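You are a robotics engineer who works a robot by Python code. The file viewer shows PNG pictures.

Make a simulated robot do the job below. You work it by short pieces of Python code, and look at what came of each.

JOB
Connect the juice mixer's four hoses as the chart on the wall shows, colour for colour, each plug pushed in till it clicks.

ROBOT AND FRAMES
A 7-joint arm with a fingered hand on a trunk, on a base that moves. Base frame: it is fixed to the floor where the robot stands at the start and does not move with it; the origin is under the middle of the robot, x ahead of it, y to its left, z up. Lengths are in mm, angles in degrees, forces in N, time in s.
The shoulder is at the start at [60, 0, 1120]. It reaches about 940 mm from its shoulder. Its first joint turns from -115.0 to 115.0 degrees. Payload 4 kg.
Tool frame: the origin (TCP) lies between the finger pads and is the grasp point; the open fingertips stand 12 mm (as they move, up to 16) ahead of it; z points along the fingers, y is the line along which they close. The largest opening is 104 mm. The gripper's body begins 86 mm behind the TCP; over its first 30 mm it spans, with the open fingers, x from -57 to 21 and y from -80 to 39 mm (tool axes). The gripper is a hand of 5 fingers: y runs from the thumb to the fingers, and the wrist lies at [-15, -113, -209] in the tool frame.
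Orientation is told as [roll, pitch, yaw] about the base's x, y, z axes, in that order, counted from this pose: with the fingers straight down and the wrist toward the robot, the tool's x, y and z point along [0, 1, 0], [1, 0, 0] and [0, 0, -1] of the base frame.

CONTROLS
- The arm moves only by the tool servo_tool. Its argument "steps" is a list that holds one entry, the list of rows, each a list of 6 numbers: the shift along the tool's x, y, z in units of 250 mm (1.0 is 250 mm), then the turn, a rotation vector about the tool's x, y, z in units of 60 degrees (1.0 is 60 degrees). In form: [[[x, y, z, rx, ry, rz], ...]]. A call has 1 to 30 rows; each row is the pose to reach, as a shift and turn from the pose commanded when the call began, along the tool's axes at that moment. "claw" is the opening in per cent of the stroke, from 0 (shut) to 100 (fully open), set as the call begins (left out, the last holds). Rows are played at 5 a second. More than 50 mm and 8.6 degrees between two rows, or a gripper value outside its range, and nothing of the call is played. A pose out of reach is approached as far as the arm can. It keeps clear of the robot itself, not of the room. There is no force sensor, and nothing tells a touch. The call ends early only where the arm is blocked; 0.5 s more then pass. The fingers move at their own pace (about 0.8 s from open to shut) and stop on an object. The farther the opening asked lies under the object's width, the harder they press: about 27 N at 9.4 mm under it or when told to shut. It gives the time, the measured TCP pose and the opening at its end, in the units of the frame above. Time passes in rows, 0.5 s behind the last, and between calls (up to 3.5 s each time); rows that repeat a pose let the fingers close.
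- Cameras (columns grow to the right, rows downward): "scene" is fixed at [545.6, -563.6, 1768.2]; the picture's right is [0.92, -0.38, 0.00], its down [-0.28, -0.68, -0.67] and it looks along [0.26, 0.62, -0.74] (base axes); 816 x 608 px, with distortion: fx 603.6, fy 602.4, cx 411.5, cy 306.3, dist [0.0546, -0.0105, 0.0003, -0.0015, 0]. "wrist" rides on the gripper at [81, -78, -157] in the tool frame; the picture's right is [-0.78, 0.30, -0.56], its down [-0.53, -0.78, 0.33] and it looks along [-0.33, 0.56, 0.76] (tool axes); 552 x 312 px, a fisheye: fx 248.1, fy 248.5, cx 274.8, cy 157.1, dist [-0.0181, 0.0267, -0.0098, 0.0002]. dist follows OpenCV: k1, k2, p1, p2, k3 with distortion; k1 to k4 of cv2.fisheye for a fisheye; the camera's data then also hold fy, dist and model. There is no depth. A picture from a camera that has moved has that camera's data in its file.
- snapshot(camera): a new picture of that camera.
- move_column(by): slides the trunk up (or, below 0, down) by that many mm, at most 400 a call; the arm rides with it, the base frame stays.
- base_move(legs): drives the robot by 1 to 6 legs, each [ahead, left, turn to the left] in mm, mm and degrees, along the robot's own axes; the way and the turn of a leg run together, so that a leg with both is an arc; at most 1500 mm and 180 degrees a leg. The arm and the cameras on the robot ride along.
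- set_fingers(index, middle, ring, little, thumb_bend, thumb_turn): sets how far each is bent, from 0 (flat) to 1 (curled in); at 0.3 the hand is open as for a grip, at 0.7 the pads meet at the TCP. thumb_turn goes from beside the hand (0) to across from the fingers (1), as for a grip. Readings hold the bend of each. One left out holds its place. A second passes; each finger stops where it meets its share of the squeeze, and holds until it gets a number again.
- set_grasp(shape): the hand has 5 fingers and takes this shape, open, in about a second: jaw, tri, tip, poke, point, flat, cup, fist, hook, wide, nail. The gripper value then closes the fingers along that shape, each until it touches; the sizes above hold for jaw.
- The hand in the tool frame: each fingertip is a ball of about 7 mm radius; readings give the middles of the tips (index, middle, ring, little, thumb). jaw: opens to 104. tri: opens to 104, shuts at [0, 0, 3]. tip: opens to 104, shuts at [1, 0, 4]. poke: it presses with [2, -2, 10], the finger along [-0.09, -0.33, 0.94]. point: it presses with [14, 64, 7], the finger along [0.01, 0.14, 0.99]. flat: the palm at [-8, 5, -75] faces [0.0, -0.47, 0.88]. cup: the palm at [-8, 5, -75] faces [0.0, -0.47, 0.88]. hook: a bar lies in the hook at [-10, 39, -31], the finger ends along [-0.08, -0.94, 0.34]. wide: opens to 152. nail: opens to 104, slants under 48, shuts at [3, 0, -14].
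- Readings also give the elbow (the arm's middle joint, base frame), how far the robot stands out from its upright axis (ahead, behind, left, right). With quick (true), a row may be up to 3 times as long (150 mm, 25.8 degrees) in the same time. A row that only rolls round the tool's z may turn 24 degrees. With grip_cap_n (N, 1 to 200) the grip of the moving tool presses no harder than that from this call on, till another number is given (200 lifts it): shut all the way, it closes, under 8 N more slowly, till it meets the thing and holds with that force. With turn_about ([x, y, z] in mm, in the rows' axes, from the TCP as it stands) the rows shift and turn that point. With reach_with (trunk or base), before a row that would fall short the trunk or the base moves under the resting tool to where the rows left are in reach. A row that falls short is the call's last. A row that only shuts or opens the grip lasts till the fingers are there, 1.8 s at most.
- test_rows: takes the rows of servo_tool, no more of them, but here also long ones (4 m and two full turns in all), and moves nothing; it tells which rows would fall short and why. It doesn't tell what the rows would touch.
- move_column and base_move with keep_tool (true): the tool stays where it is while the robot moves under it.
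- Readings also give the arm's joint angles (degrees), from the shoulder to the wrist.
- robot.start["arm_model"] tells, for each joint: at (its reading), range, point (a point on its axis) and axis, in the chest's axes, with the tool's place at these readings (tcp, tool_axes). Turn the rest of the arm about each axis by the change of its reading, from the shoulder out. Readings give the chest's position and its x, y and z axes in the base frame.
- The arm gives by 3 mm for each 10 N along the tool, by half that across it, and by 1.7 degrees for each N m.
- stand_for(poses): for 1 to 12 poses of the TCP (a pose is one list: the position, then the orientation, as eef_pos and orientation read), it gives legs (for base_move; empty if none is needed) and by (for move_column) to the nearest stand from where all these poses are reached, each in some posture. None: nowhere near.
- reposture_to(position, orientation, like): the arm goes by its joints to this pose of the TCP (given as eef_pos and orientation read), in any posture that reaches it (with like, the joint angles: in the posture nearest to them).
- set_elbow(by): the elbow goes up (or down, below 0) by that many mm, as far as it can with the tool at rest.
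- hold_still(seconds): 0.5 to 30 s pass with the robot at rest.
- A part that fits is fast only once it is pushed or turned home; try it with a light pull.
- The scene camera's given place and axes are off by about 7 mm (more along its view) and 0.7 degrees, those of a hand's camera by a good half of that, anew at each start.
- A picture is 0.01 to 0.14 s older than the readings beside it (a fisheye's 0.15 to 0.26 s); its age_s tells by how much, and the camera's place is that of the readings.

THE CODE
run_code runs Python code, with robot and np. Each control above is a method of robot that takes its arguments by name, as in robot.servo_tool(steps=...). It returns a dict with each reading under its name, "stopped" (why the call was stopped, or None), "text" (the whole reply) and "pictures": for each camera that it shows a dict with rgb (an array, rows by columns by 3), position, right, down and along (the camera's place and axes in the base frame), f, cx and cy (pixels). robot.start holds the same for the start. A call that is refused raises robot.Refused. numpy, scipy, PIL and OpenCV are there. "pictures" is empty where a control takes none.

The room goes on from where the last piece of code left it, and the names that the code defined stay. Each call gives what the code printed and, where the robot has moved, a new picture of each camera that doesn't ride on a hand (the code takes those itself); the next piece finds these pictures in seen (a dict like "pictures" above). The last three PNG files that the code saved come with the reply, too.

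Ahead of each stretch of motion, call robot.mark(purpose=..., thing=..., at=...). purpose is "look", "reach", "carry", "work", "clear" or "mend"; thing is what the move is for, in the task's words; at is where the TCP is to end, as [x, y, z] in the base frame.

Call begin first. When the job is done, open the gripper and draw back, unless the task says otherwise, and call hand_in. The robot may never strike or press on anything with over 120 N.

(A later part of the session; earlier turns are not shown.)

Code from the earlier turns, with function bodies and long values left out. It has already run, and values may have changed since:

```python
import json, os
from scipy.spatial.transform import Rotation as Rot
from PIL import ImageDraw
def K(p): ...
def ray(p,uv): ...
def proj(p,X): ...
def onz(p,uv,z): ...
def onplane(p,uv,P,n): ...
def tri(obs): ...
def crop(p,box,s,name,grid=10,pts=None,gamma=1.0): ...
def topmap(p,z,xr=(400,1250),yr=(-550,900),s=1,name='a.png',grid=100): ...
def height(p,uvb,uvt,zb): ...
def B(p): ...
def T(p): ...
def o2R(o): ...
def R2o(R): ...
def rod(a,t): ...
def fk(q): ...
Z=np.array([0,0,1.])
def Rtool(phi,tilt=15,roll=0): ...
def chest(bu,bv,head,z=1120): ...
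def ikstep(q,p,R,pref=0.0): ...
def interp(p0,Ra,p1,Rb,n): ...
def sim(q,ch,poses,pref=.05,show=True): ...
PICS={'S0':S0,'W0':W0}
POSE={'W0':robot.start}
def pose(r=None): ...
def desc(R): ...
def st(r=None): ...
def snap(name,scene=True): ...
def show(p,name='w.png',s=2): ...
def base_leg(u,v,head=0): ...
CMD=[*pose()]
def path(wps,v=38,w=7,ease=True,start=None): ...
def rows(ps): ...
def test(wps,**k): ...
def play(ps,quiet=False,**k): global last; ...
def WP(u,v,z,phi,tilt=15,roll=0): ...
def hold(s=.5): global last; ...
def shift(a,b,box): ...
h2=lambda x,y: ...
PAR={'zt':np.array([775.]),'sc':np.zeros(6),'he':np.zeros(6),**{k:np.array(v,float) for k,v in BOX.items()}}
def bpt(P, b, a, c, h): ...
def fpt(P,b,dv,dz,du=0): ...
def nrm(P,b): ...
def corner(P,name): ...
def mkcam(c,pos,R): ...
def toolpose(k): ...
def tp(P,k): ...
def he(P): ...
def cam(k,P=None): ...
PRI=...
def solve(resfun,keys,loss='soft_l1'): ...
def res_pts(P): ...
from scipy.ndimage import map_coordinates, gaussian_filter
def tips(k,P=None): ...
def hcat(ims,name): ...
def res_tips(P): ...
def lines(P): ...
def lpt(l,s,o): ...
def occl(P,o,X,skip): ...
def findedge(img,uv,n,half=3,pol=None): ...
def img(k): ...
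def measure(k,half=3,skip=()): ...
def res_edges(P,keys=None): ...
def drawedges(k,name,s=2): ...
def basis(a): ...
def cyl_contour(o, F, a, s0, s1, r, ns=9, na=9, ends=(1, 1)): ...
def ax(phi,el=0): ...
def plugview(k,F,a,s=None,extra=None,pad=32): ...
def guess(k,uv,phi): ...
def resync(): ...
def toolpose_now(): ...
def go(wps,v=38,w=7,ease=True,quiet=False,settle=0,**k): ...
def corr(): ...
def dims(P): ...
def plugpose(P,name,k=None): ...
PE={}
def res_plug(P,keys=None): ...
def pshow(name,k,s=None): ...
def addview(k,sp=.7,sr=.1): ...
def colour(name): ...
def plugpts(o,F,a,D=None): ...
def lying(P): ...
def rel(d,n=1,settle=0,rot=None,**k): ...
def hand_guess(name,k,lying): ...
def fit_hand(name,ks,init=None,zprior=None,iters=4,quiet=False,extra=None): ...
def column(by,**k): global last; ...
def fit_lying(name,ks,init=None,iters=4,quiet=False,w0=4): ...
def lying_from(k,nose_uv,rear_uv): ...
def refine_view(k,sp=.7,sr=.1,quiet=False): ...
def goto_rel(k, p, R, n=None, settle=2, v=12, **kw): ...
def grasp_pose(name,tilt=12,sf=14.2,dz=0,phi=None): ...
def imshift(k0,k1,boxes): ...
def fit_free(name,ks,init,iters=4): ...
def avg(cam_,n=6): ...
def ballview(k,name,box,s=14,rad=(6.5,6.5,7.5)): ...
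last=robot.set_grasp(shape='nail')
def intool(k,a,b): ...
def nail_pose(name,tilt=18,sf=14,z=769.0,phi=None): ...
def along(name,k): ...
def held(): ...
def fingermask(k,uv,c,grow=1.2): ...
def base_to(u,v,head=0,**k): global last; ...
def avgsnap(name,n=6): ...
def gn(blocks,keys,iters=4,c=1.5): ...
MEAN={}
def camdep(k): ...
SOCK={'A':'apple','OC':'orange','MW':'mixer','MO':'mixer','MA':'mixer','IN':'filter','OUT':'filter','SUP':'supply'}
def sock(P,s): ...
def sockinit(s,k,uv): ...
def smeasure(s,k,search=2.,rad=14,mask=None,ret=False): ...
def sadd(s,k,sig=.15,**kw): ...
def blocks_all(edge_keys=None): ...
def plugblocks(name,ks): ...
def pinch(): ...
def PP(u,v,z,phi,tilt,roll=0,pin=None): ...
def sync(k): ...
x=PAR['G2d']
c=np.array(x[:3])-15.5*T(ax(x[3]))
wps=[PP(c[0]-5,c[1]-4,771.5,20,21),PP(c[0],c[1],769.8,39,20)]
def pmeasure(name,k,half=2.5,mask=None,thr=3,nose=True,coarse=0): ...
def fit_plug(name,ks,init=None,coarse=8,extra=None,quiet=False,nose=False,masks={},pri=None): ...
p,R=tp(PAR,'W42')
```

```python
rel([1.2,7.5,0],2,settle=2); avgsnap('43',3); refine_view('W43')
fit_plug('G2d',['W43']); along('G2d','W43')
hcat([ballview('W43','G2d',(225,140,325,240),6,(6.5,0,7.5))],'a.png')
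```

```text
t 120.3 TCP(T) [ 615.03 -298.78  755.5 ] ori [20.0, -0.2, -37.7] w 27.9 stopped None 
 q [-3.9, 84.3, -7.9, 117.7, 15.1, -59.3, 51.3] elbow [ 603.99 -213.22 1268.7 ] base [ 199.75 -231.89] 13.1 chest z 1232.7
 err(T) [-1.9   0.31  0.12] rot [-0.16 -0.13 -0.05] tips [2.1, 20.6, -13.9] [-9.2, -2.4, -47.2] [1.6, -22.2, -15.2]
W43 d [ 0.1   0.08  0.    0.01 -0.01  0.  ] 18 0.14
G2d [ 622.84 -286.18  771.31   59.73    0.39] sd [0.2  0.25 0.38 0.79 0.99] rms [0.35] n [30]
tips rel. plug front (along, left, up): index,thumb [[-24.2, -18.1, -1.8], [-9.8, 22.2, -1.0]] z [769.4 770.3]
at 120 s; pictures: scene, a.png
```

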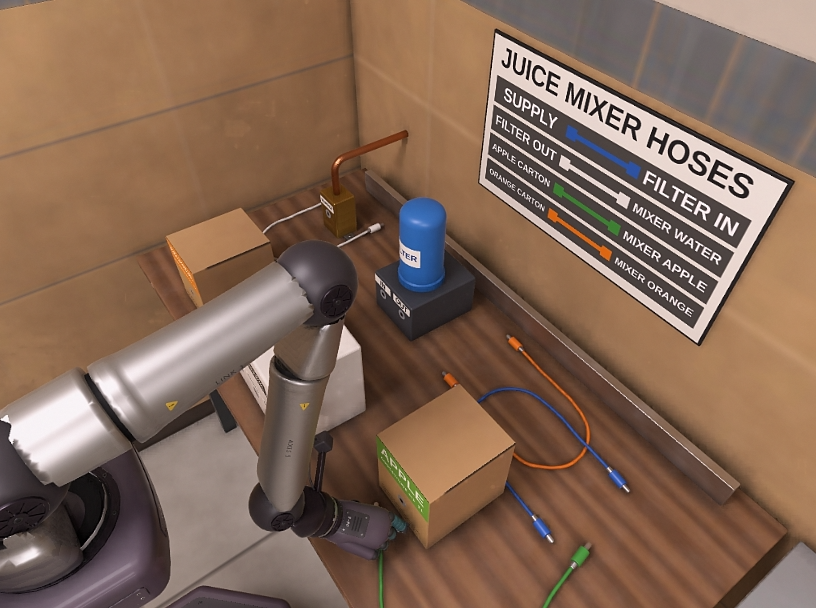

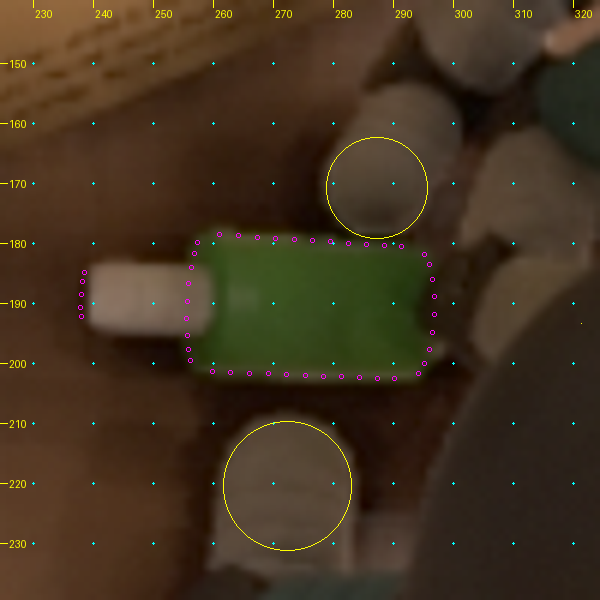

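```python
rel([0,0,0],1,settle=3,claw=0,grip_cap_n=7); snap('44'); print(last['gripper_width'])
if held():
    rel([-1,0,6],2,settle=1,claw=0,grip_cap_n=200); snap('45'); print(last['gripper_width'])
bx=(225,155,315,225)
hcat([crop(PICS[k],bx,6,None,10,gamma=.6) for k in ['W43','W44','W45']],'a.png')
```

```text
t 122.2 TCP(T) [ 615.16 -299.12  755.7 ] ori [20.1, -0.2, -37.6] w 12.0 stopped None 
 q [-3.9, 84.3, -7.9, 117.8, 15.0, -59.3, 51.3] elbow [ 603.99 -213.22 1268.7 ] base [ 199.75 -231.89] 13.1 chest z 1232.7
 err(T) [-1.77 -0.03  0.32] rot [-0.09 -0.2   0.05] tips [3.0, 12.7, -13.3] [-7.4, -3.4, -56.3] [4.6, -14.8, -15.0]
12.0
t 123.1 TCP(T) [ 614.36 -299.86  761.1 ] ori [20.1, -0.2, -37.6] w 9.1 stopped None 
 q [-3.8, 83.4, -8.0, 118.9, 14.7, -59.5, 51.3] elbow [ 603.26 -213.25 1272.  ] base [ 199.75 -231.89] 13.1 chest z 1232.7
 err(T) [-1.56 -0.76 -0.28] rot [-0.09 -0.2   0.05] tips [3.0, 11.3, -14.0] [-8.4, -2.3, -58.1] [3.7, -13.8, -15.4]
9.1
at 123 s; pictures: scene, a.png
```

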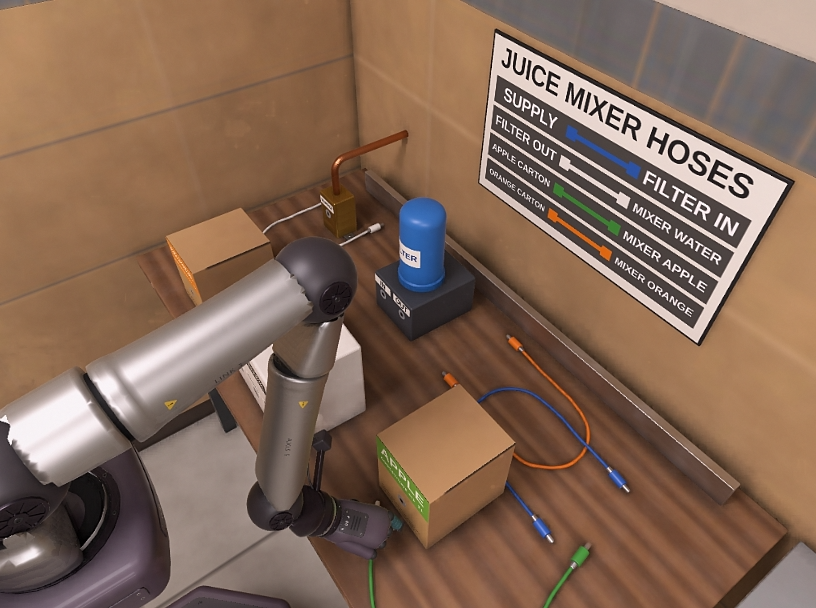

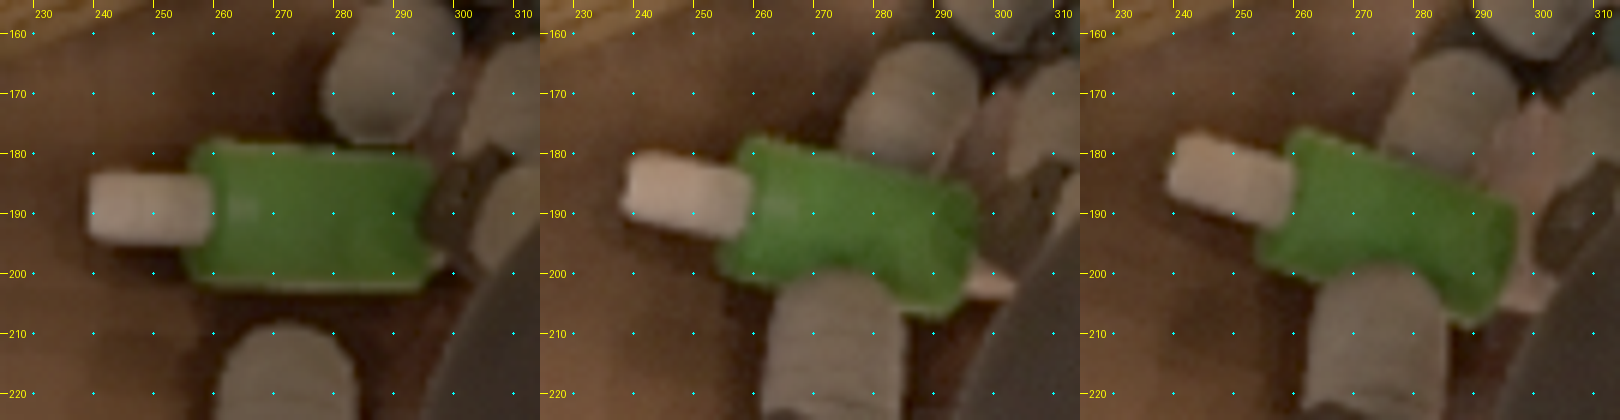

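```python
def hand_axis(x): return np.array([np.cos(np.radians(x[4]))*np.cos(np.radians(x[3])),np.sin(np.radians(x[3])),np.sin(np.radians(x[4]))*np.cos(np.radians(x[3]))])
def plug_target(name,s,gap,roll=0,off=(0,0),dpitch=0,dyaw=0):
    # tool pose that puts the nose tip 'gap' before the socket's mouth (negative: inside)
    x=PAR[name]; a=hand_axis(x); yv=np.array([0,1.,0]); yv=yv-a*(a@yv); yv/=np.linalg.norm(yv); Mh=np.array([a,yv,np.cross(a,yv)]).T
    n=nrm(PAR,SOCK[s]); l=np.cross(Z,n); Mw=rod(Z,np.radians(dyaw))@rod(-l,np.radians(dpitch))@rod(n,np.radians(roll))@np.array([n,-l,-Z]).T; R=Mw@Mh.T
    return sock(PAR,s)-n*gap+l*off[0]+Z*off[1]-R@(x[:3]+a*PAR['pl'][2]),R
def relsock(name,s,k,quiet=False):
    F,a=plugpose(PAR,name,k); n=nrm(PAR,SOCK[s]); l=np.cross(Z,n); d=F+a*PAR['pl'][2]-sock(PAR,s)
    o=np.array([d@n,d@l,d[2],np.degrees(np.arcsin(a@l)),np.degrees(np.arcsin(a[2]))])
    if not quiet: print('nose tip rel. socket: depth %.1f left %.1f up %.1f | yaw %.1f pitch %.1f'%tuple(o))
    return o
def pinchprior(name,k,dz=1.8,sz=1.):
    t=np.array(POSE[k]['fingertips']); m=(t[0]+t[4])/2
    def f(P):
        x=P[name]; a=hand_axis(x); c=x[:3]+a*((m-x[:3])@a); return np.array([(c[1]-m[1]-.3)/.8,(c[2]-m[2]+dz)/sz])
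    return f
refine_view('W45'); fit_plug('hG',['W45'],[19,-3.5,-11,-7,18],extra=pinchprior('hG','W45'),pri=[6,5,4,12,2])
sync('W45')
p1,R1=plug_target('hG','A',12)
robot.mark(purpose='carry',thing='green hose plug to the apple carton socket',at=p1.tolist())
pm=(CMD[0]+p1)/2+B([-8,0,6]); Rm=interp(CMD[0],CMD[1],p1,R1,2)[0][1]
test([(pm,Rm),(p1,R1)],v=14,w=6)
go([(pm,Rm),(p1,R1)],v=14,w=6,settle=2); avgsnap('46',4); refine_view('W46')
fit_plug('hG',['W46','S46']); relsock('hG','A','W46'); show(PICS['W46'])
hcat([pshow('hG','W46'),pshow('hG','S46')],'a.png')
```

```text
W45 d [ 0.2   0.16  0.    0.02 -0.02  0.01] 18 0.13
hG [ 19.07  -3.8  -11.58  -6.85  16.51] sd [0.36 0.41 0.71 1.12 1.78] rms [0.29] n [23]
10 rows: every row is in reach
fingertips at the last pose, as now bent (base frame): [[671.0, -179.0, 816.0], [646.0, -169.0, 855.0], [628.0, -168.0, 857.0], [615.0, -168.0, 860.0], [668.0, -154.0, 817.0]]
t 125.6 TCP(T) [ 613.9  -316.09  801.7 ] ori [16.3, -0.1, -83.2] w 9.1 stopped None 
 q [-9.5, 71.1, -1.5, 114.3, 78.1, -39.4, 34.8] elbow [ 585.61 -185.43 1345.8 ] base [ 199.75 -231.89] 13.1 chest z 1232.9
 err(T) [ 0.05  1.67 -0.54] rot [-0.08  0.22  0.02] tips [4.0, 10.9, -13.8] [-8.4, -2.3, -58.1] [3.7, -13.8, -15.4]
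W46 d [-0.05 -0.01  0.    0.   -0.    0.02] 20 0.11
hG [18.32 -2.75 -9.87 -8.34 13.33] sd [0.24 0.25 0.54 1.41 2.87] rms [0.23, 0.53] n [21, 10]
nose tip rel. socket: depth -12.3 left 0.2 up -1.0 | yaw 1.5 pitch 3.0
at 126 s; pictures: scene, w.png, a.png
```

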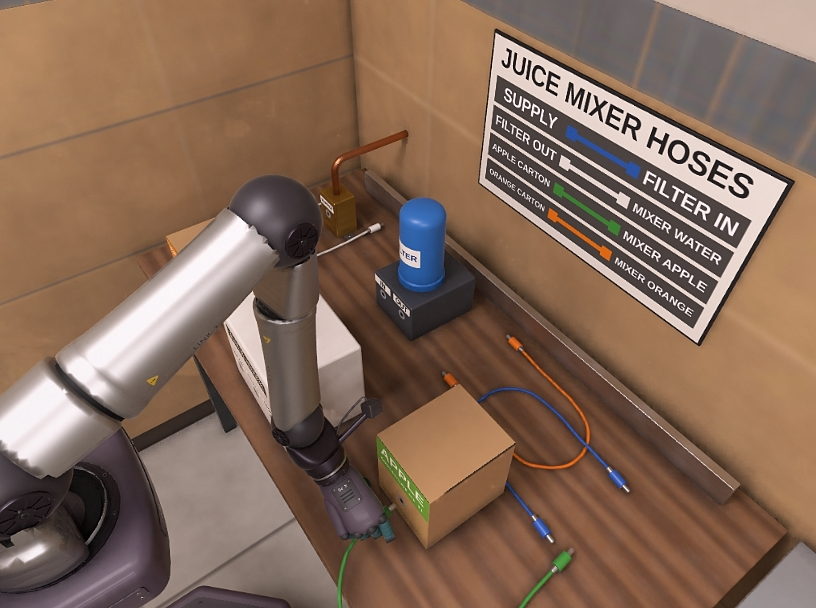

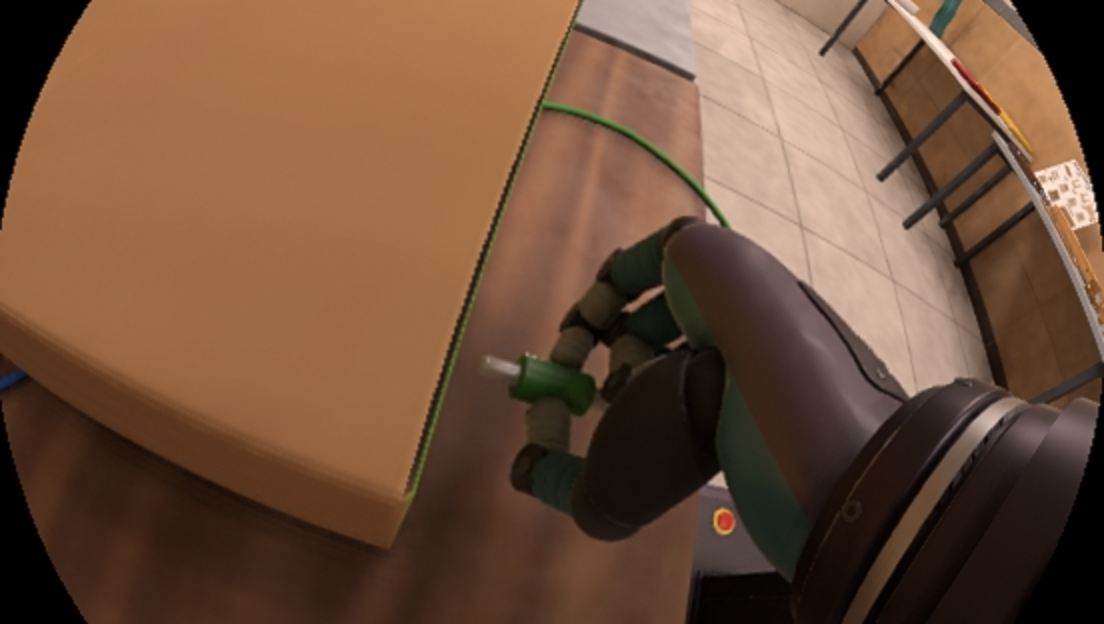

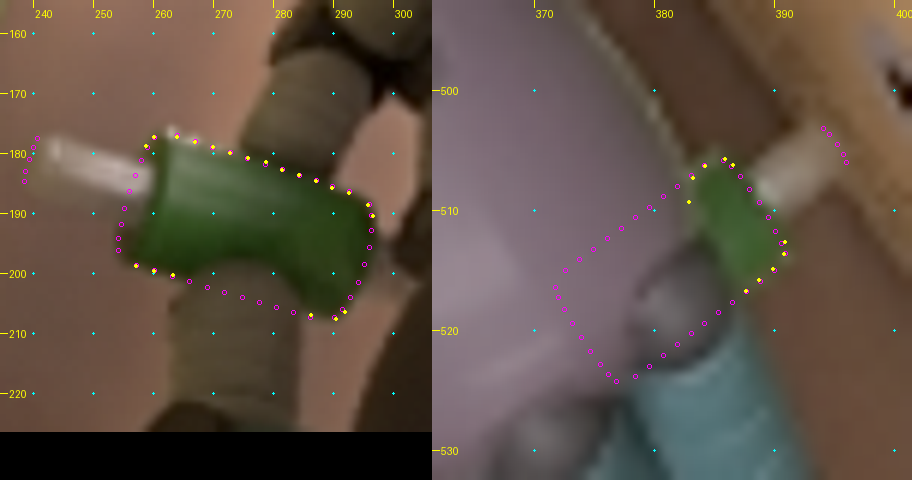

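```python
def nrel(s,d,n=1,settle=2,dpitch=0,dyaw=0,pivot=None,**k):
    # move along the socket's axes: depth, left, up; optional turn about a pivot
    nn=nrm(PAR,SOCK[s]); l=np.cross(Z,nn); D=nn*d[0]+l*d[1]+Z*d[2]; p0,Ra=CMD; ps=[]
    rv=np.radians(dyaw)*Z-np.radians(dpitch)*l; pv=p0 if pivot is None else p0+Ra@pivot
    for t in np.arange(1,n+1)/n:
        dR=Rot.from_rotvec(rv*t).as_matrix(); ps.append((pv+dR@(p0-pv)+D*t,dR@Ra))
    return play(ps+[ps[-1]]*settle,**k)
def tipt(name): x=PAR[name]; return x[:3]+hand_axis(x)*PAR['pl'][2]
def look(name,s,k,scene=True,n=4,coarse=4,sbox=None,extra=None,**kw):
    avgsnap(k,n); refine_view('W'+k,quiet=True)
    fit_plug(name,['W'+k]+(['S'+k] if scene else []),coarse=coarse,pri=[3,2,1.5,6,4],extra=extra,**kw); o=relsock(name,s,'W'+k)
    nn=nrm(PAR,SOCK[s]); axp=np.array([sock(PAR,s)-nn*t for t in (0,5,10,15,20,25)])
    ims=[]
    for c_,sc_ in (('W',8),('S',14)):
        c=cam(c_+k); F,a=plugpose(PAR,name,c_+k); uv=proj(c,plugpts(c['position'],F,a,dims(PAR))[0]); m=proj(c,F+a*2); h=int(310/sc_)
        x0,y0=int(m[0]-h),int(m[1]-h); im=crop(c,(x0,y0,x0+2*h,y0+2*h),sc_,None,10,uv,gamma=.65); d=ImageDraw.Draw(im)
        for x,y in (proj(c,axp)-[x0,y0]+.5)*sc_: d.ellipse([x-2,y-2,x+2,y+2],fill=(0,255,255))
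        ims.append(im)
    hcat(ims,'a.png'); return o
robot.mark(purpose='work',thing='green hose plug into the apple carton socket',at=plug_target('hG','A',-14)[0].tolist())
nrel('A',[9.5,-.3,.9],2,dpitch=-1.5,pivot=tipt('hG'))
o=look('hG','A','47')
```

```text
t 126.5 TCP(T) [ 622.5  -318.85  803.1 ] ori [15.1, -0.1, -83.2] w 9.1 stopped None 
 q [-8.8, 70.2, -1.5, 112.8, 81.6, -38.5, 29.3] elbow [ 584.72 -185.73 1351.5 ] base [ 199.75 -231.89] 13.1 chest z 1232.9
 err(T) [-0.46 -0.84 -0.8 ] rot [ 0.07 -0.09  0.01] tips [4.0, 10.9, -13.8] [-8.4, -2.3, -58.1] [3.7, -13.8, -15.4]
hG [19.12 -3.2  -9.86 -5.39 14.14] sd [0.54 0.73 1.44 3.75 3.86] rms [0.53] n [0, 9]
nose tip rel. socket: depth -2.8 left -1.9 up -0.5 | yaw -1.5 pitch 0.9
at 127 s; pictures: scene, a.png
```

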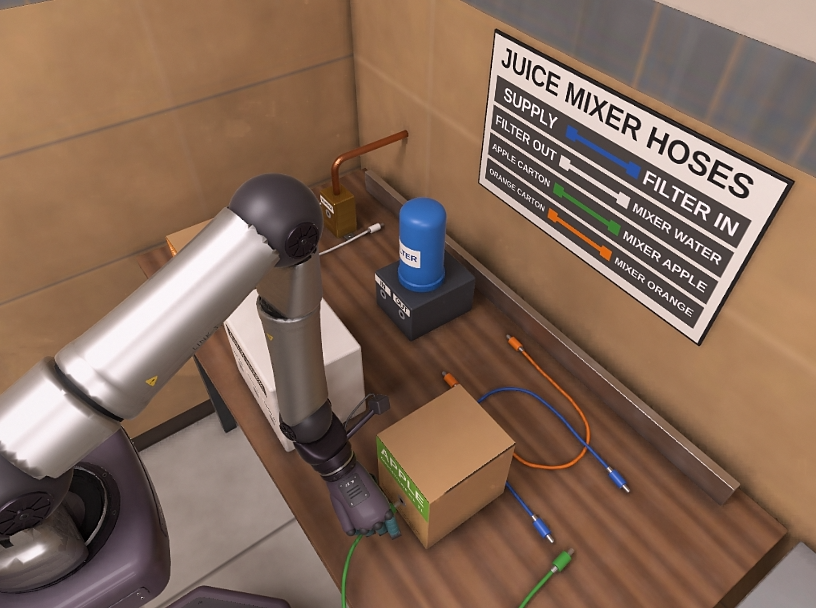

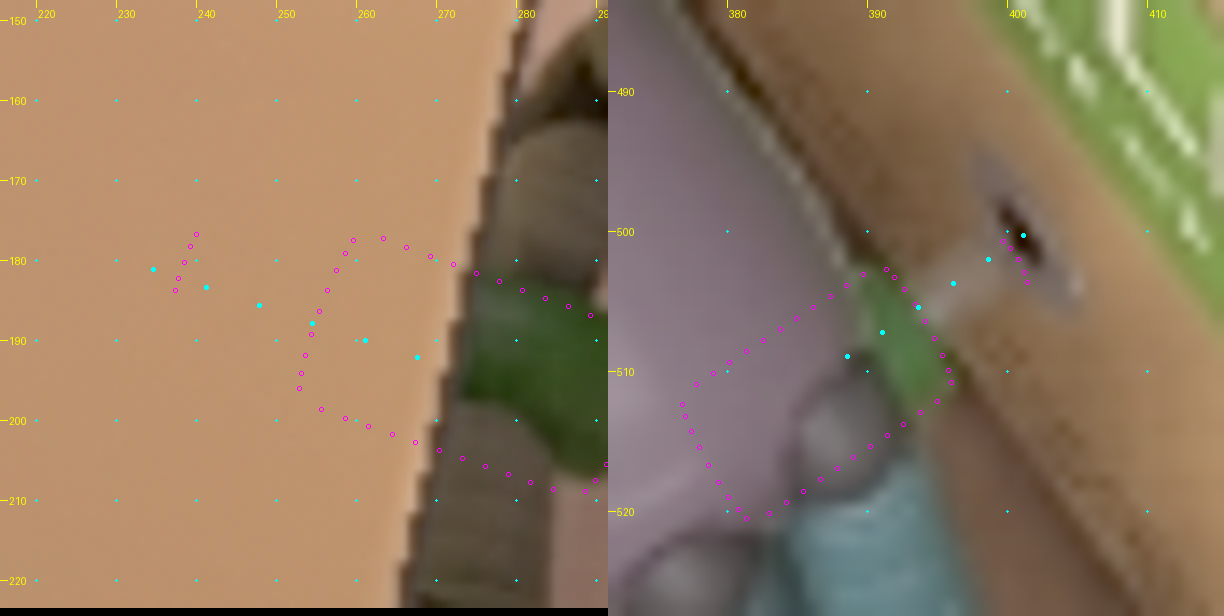

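```python
PAR['hG']=np.array([18.4,-2.8,-10.0,-7.5,14.0]); relsock('hG','A','W46'); relsock('hG','A','W47')
def peek(name,s,k,n=4):
    avgsnap(k,n); refine_view('W'+k,quiet=True); o=relsock(name,s,'W'+k)
    nn=nrm(PAR,SOCK[s]); axp=np.array([sock(PAR,s)-nn*t for t in (0,5,10,15,20,25)]); ims=[]
    for c_,sc_ in (('W',7),('S',16)):
        c=cam(c_+k); F,a=plugpose(PAR,name,c_+k); uv=proj(c,plugpts(c['position'],F,a,dims(PAR))[0]); m=proj(c,F+a*(2 if c_=='S' else -8)); h=int(290/sc_)
        x0,y0=int(m[0]-h),int(m[1]-h); im=crop(c,(x0,y0,x0+2*h,y0+2*h),sc_,None,10,uv,gamma=.65); d=ImageDraw.Draw(im)
        for x,y in (proj(c,axp)-[x0,y0]+.5)*sc_: d.ellipse([x-2,y-2,x+2,y+2],fill=(0,255,255))
        ims.append(im)
    hcat(ims,'a.png'); return o
nrel('A',[1,1.7,.4],1); o=peek('hG','A','48')
```

```text
nose tip rel. socket: depth -12.2 left 0.0 up -1.0 | yaw 0.7 pitch 2.3
nose tip rel. socket: depth -3.6 left -1.7 up -0.5 | yaw 0.7 pitch 1.1
t 127.2 TCP(T) [ 624.72 -317.73  804.4 ] ori [15.1, -0.1, -83.2] w 9.1 stopped None 
 q [-8.8, 70.1, -1.5, 112.6, 81.9, -38.5, 28.8] elbow [ 583.73 -186.83 1351.6 ] base [ 199.75 -231.89] 13.1 chest z 1232.9
 err(T) [ 0.77 -1.42  0.1 ] rot [ 0.07 -0.09  0.01] tips [4.0, 10.9, -13.8] [-8.4, -2.3, -58.1] [3.7, -13.8, -15.4]
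nose tip rel. socket: depth -1.4 left -0.8 up 0.2 | yaw 0.9 pitch 1.1
at 127 s; pictures: scene, a.png
```

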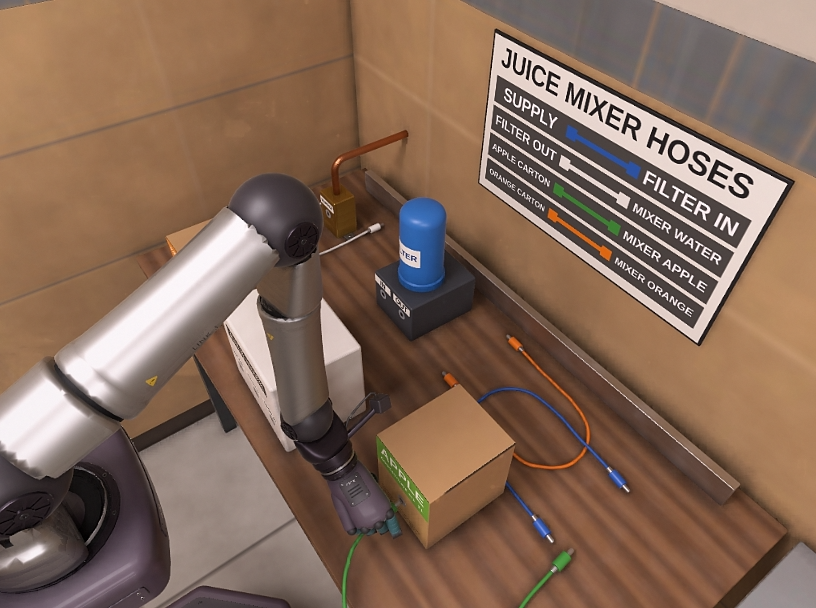

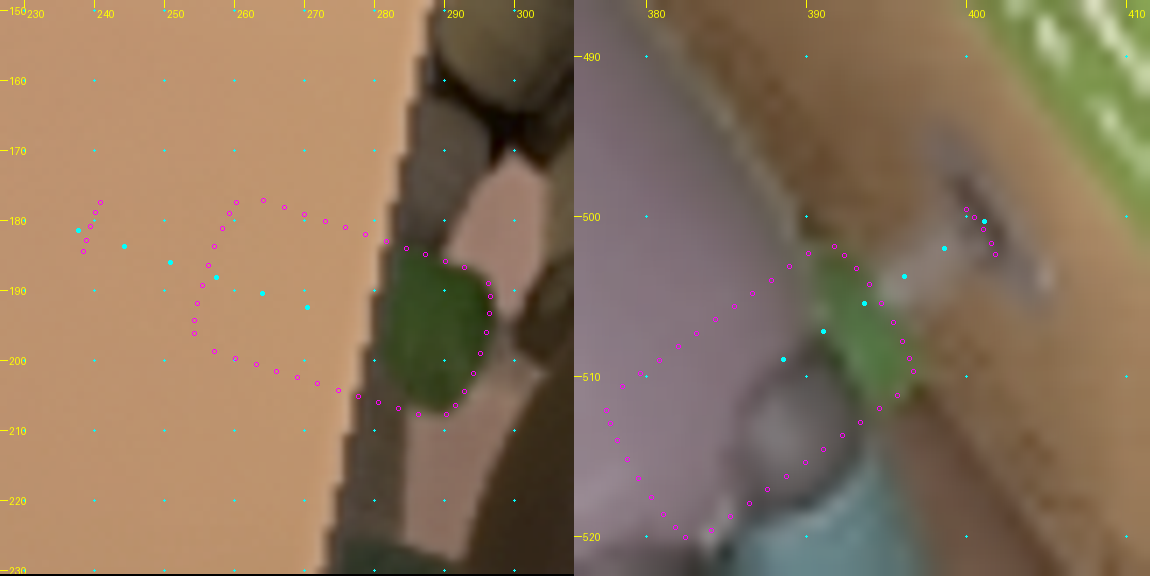

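```python
nrel('A',[5,.8,0],2); o=peek('hG','A','49')
```

```text
t 128.1 TCP(T) [ 627.71 -316.39  803.6 ] ori [15.1, -0.1, -83.2] w 9.2 stopped None 
 q [-8.8, 70.3, -1.3, 111.7, 82.9, -38.6, 27.7] elbow [ 581.15 -187.35 1352.2 ] base [ 199.75 -231.89] 13.1 chest z 1232.9
 err(T) [-1.24 -0.9  -0.7 ] rot [ 0.07 -0.09  0.01] tips [4.0, 10.9, -13.8] [-8.4, -2.3, -58.1] [3.3, -13.0, -14.7]
nose tip rel. socket: depth 3.1 left 0.4 up -0.3 | yaw 0.8 pitch 1.0
at 128 s; pictures: scene, a.png
```

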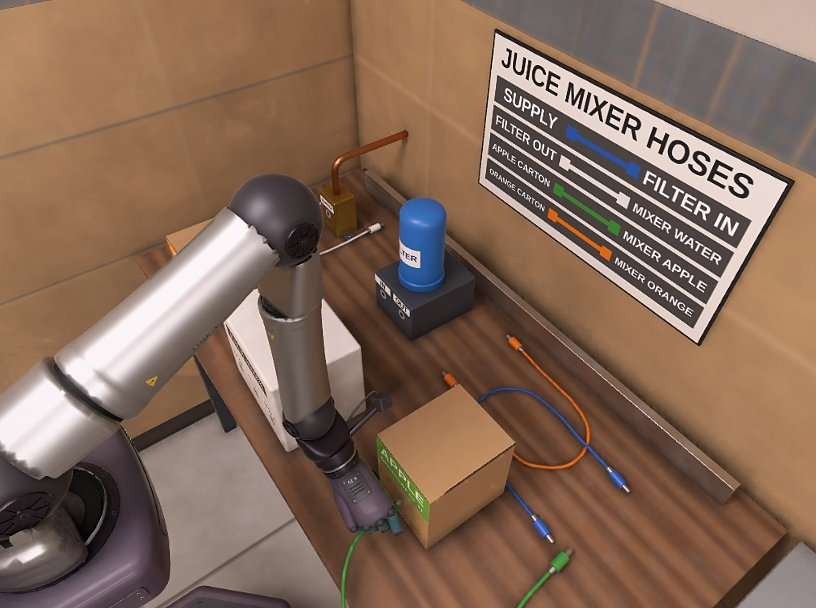

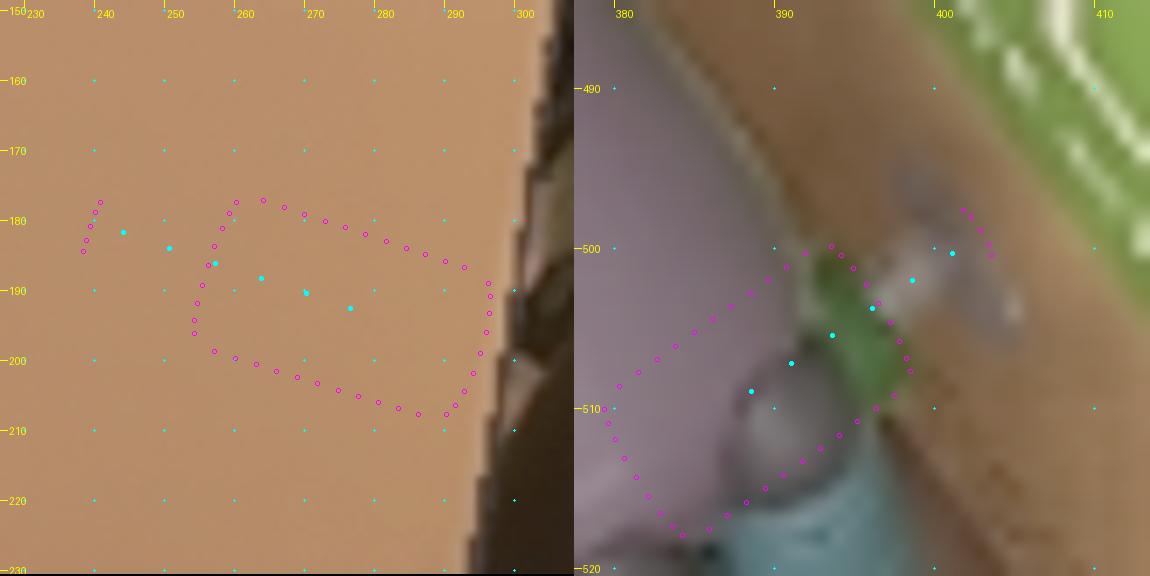

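```python
nrel('A',[6,0,.2],2); o=peek('hG','A','50'); os.replace('a.png','b.png')
if o[0]>7.3:
    nrel('A',[5,0,0],2); o=peek('hG','A','51')
```

```text
t 129.0 TCP(T) [ 632.47 -315.36  803.9 ] ori [15.0, -0.2, -83.3] w 8.9 stopped None 
 q [-8.6, 70.1, -1.2, 110.9, 84.3, -38.6, 25.8] elbow [ 582.66 -188.32 1353.  ] base [ 199.66 -231.87] 13.1 chest z 1232.9
 err(T) [-2.47  0.09 -0.6 ] rot [-0.02  0.02 -0.09] tips [4.0, 10.9, -13.8] [-8.4, -2.3, -58.1] [3.1, -13.2, -16.3]
nose tip rel. socket: depth 7.6 left 0.9 up 0.8 | yaw 0.6 pitch 0.9
t 129.9 TCP(T) [ 635.6  -316.92  803.6 ] ori [15.0, -0.3, -83.5] w 8.9 stopped None 
 q [-8.4, 70.2, -1.1, 110.4, 84.9, -38.6, 25.0] elbow [ 581.89 -190.71 1350.1 ] base [ 199.63 -231.96] 13.1 chest z 1234.4
 err(T) [-4.35 -1.49 -0.9 ] rot [-0.12  0.03 -0.29] tips [3.6, 10.8, -13.5] [-8.4, -2.3, -58.1] [1.8, -12.5, -16.0]
nose tip rel. socket: depth 9.4 left -0.1 up -0.5 | yaw 0.5 pitch 0.9
at 130 s; pictures: scene, b.png, a.png
```

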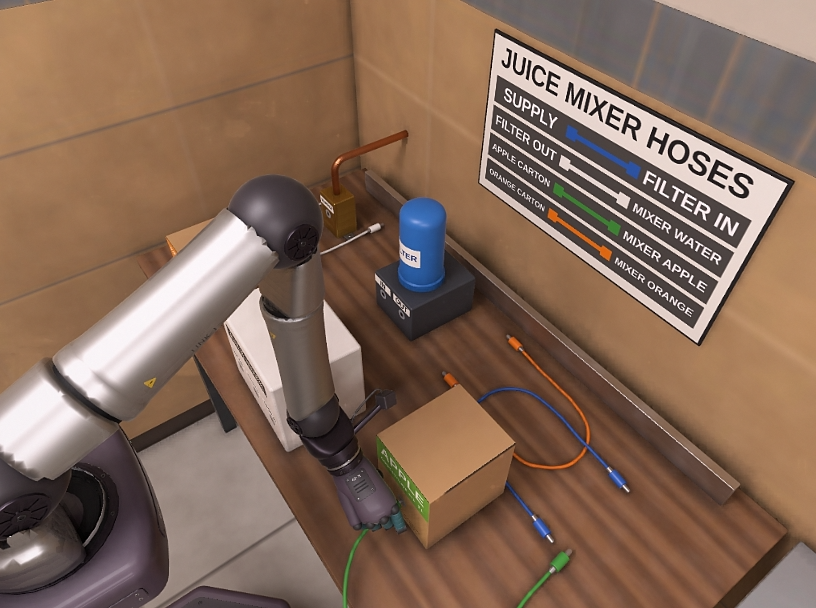

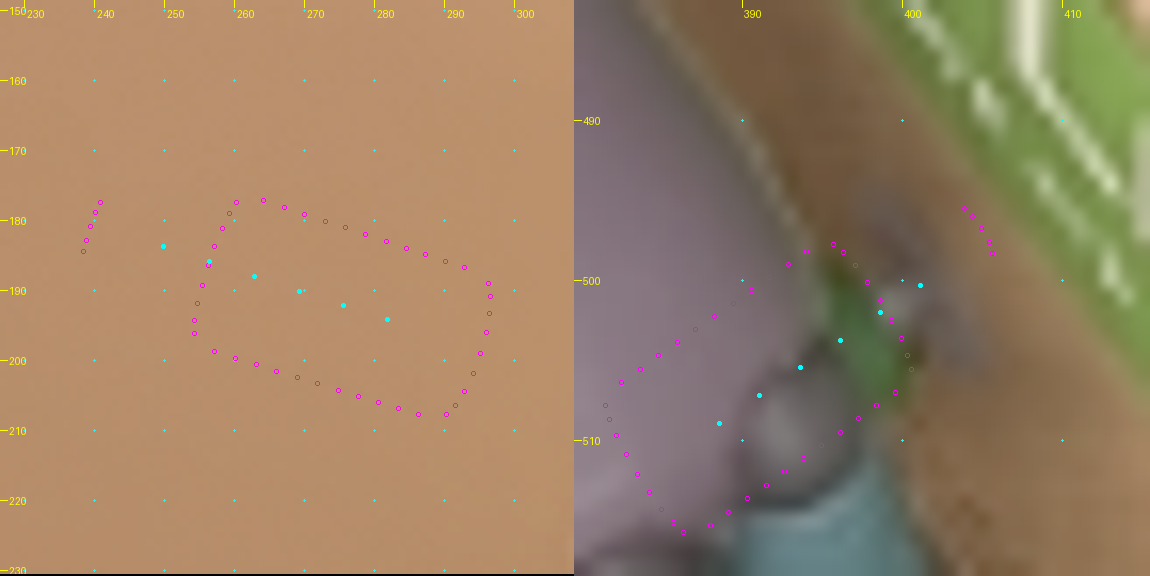

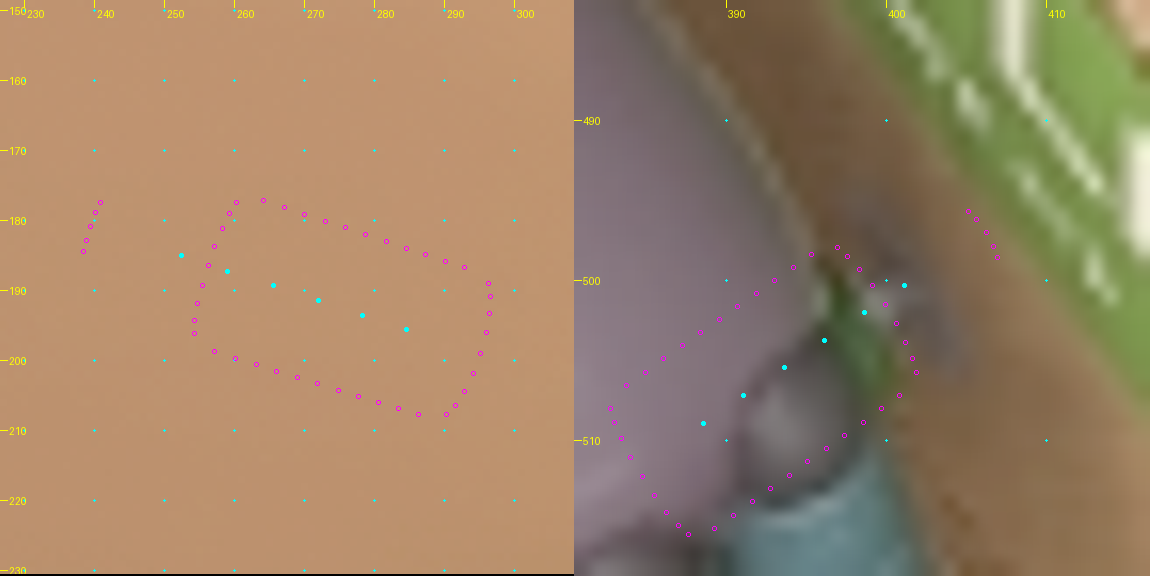

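```python
nrel('A',[3,.3,.3],1); o=peek('hG','A','52'); print(last['fingertips'])
hcat([crop(PICS[k],(385,488,415,518),13,None,0,gamma=.65) for k in ['S49','S50','S51','S52']],'b.png')
print(imshift('S46','S52',[(420,425,470,470),(405,485,440,550)]))
```

```text
t 130.6 TCP(T) [ 636.21 -316.96  803.9 ] ori [14.9, -0.3, -83.6] w 9.1 stopped None 
 q [-8.3, 70.3, -1.1, 110.1, 85.3, -38.6, 24.5] elbow [ 580.09 -190.49 1350.9 ] base [ 199.66 -231.87] 13.1 chest z 1234.3
 err(T) [-6.74 -1.85 -0.9 ] rot [-0.11  0.13 -0.39] tips [2.8, 11.4, -13.3] [-8.4, -2.3, -58.1] [1.2, -13.8, -15.9]
nose tip rel. socket: depth 10.5 left -0.1 up 0.0 | yaw 0.4 pitch 0.9
[[2.8, 11.4, -13.3], [-8.4, -2.3, -58.1], [-25.0, -5.2, -65.5], [-37.5, -6.5, -70.2], [1.2, -13.8, -15.9]]
[[-8.619999885559082, -4.440000057220459], [0.8100000023841858, 0.10000000149011612]]
at 131 s; pictures: scene, a.png, b.png
```

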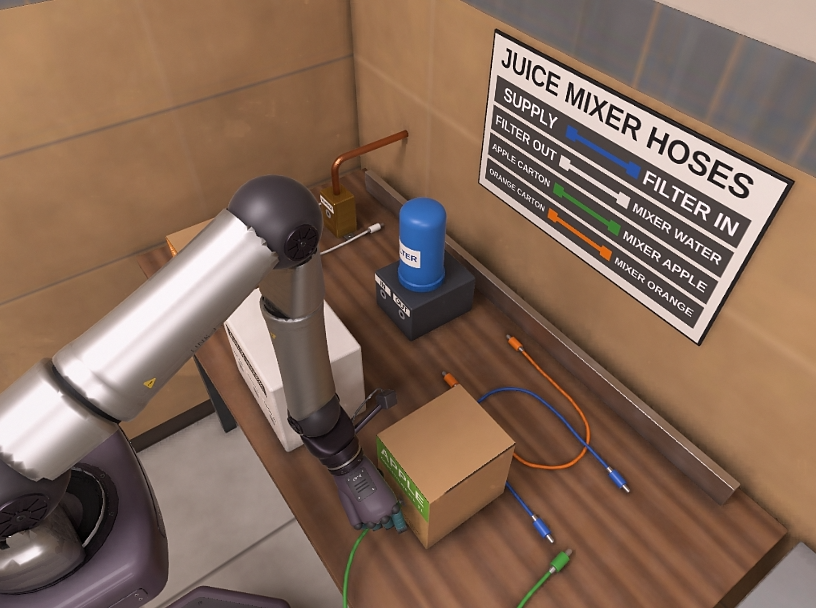

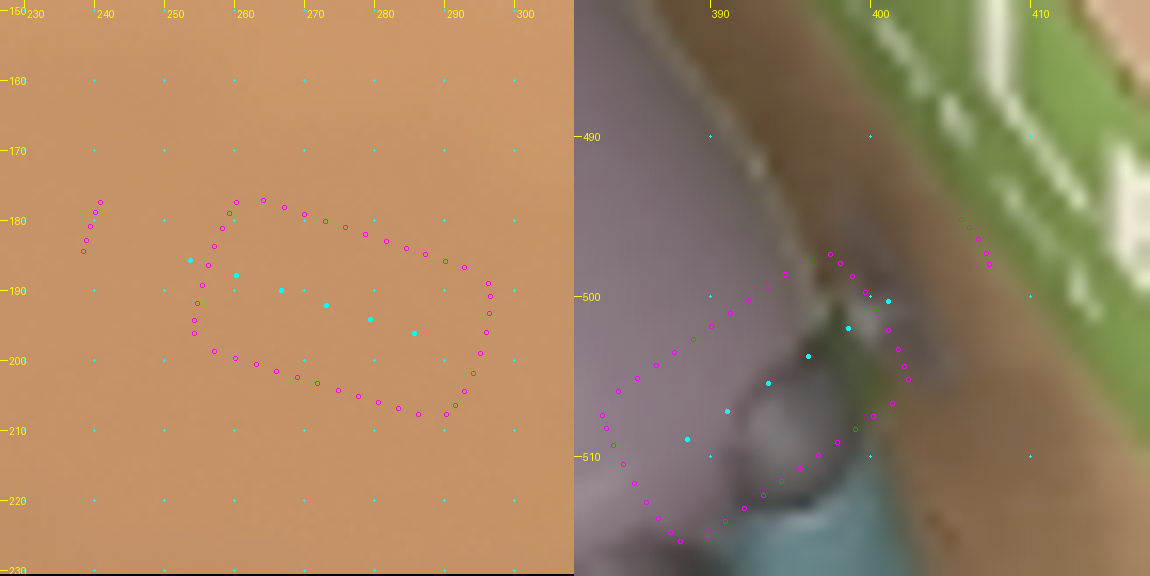

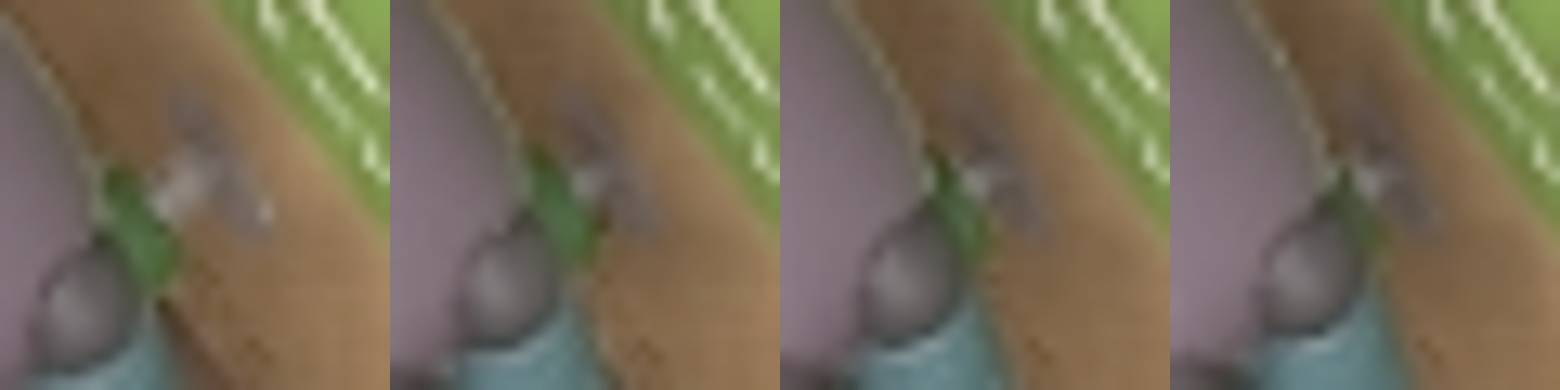

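```python
nrel('A',[-6,0,0],2); o=peek('hG','A','53'); nrel('A',[-3.5,0,0],1); o=peek('hG','A','54'); print(last['fingertips'])
hcat([crop(PICS[k],(385,488,415,518),13,None,0,gamma=.65) for k in ['S50','S52','S53','S54']],'b.png')
```

```text
t 131.5 TCP(T) [ 634.19 -314.64  803.8 ] ori [15.0, -0.2, -83.3] w 9.0 stopped None 
 q [-8.5, 70.1, -1.1, 110.6, 84.7, -38.7, 25.2] elbow [ 584.85 -189.05 1354.  ] base [ 199.95 -231.94] 13.1 chest z 1234.4
 err(T) [-2.76  0.51 -1.  ] rot [-0.02  0.02 -0.09] tips [2.8, 11.4, -13.3] [-8.4, -2.3, -58.1] [3.2, -13.2, -15.7]
nose tip rel. socket: depth 9.5 left 1.8 up -0.1 | yaw 0.6 pitch 1.0
t 132.4 TCP(T) [ 633.41 -314.45  804.1 ] ori [15.1, -0.2, -83.1] w 8.6 stopped None 
 q [-8.6, 70.1, -1.1, 111.0, 84.1, -38.7, 26.0] elbow [ 581.05 -187.74 1355.2 ] base [ 199.95 -231.94] 13.1 chest z 1233.9
 err(T) [-0.04  0.71 -0.7 ] rot [-0.03 -0.08  0.11] tips [4.2, 11.1, -14.0] [-8.4, -2.3, -58.1] [3.9, -13.1, -14.8]
nose tip rel. socket: depth 8.2 left 1.5 up -0.1 | yaw 0.8 pitch 0.9
[[4.2, 11.1, -14.0], [-8.4, -2.3, -58.1], [-25.0, -5.2, -65.5], [-37.5, -6.5, -70.2], [3.9, -13.1, -14.8]]
at 132 s; pictures: scene, a.png, b.png
```

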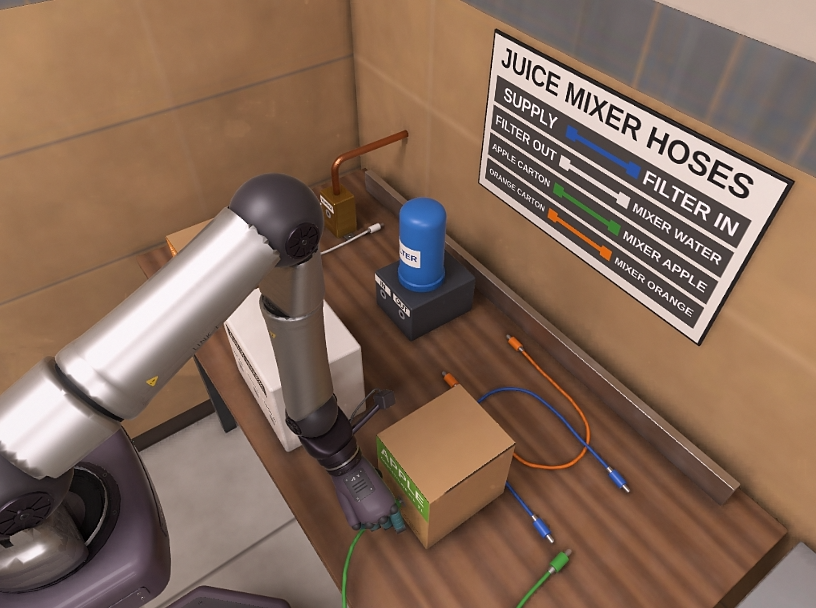

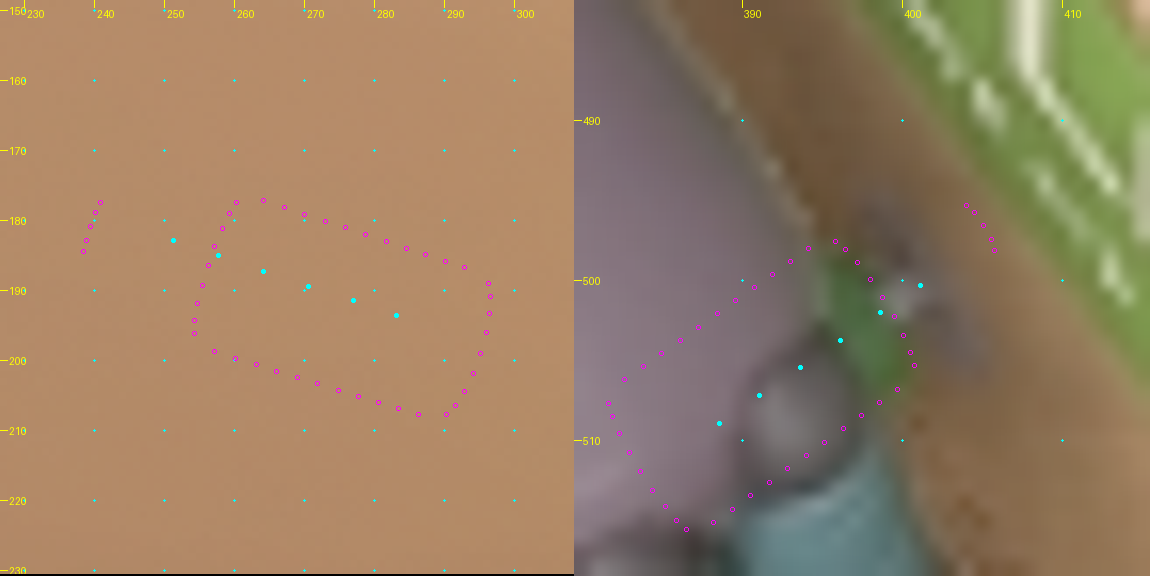

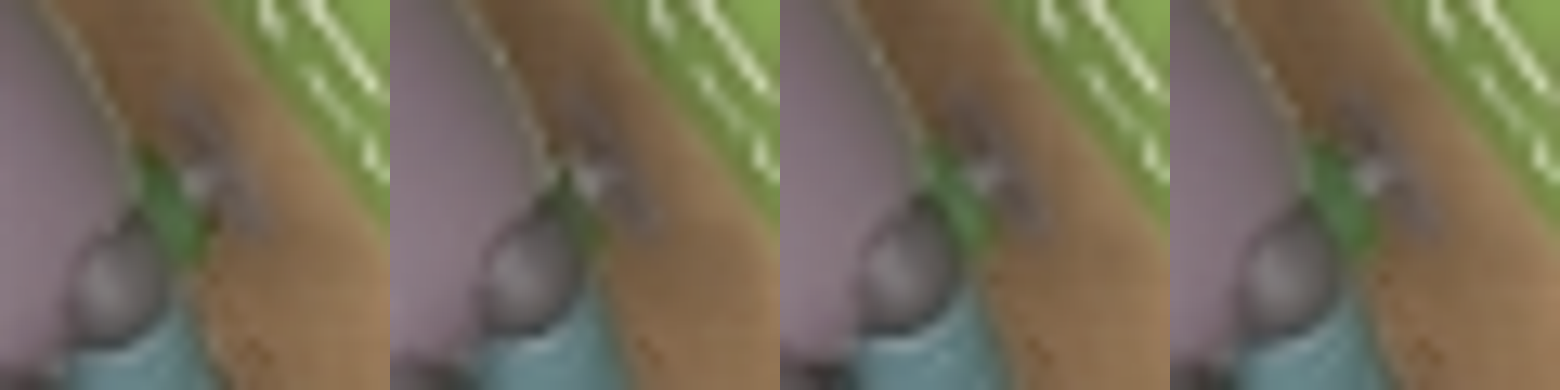

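```python
nrel('A',[-4,-.5,0],1); o=peek('hG','A','55'); print(last['fingertips'])
hcat([crop(PICS[k],(385,488,415,518),13,None,0,gamma=.65) for k in ['S49','S50','S54','S55']],'b.png')
```

```text
t 133.0 TCP(T) [ 632.35 -315.43  805.1 ] ori [15.1, -0.1, -83.0] w 8.2 stopped None 
 q [-8.7, 69.9, -1.1, 111.5, 83.6, -38.7, 26.5] elbow [ 583.89 -185.74 1354.1 ] base [ 199.85 -231.91] 13.1 chest z 1232.5
 err(T) [2.91 0.25 0.3 ] rot [ 0.07 -0.09  0.21] tips [4.5, 10.3, -14.3] [-8.4, -2.3, -58.1] [4.5, -14.4, -14.9]
nose tip rel. socket: depth 7.2 left 1.6 up 0.6 | yaw 1.0 pitch 1.0
[[4.5, 10.3, -14.3], [-8.4, -2.3, -58.1], [-25.0, -5.2, -65.5], [-37.5, -6.5, -70.2], [4.5, -14.4, -14.9]]
at 133 s; pictures: scene, a.png, b.png
```

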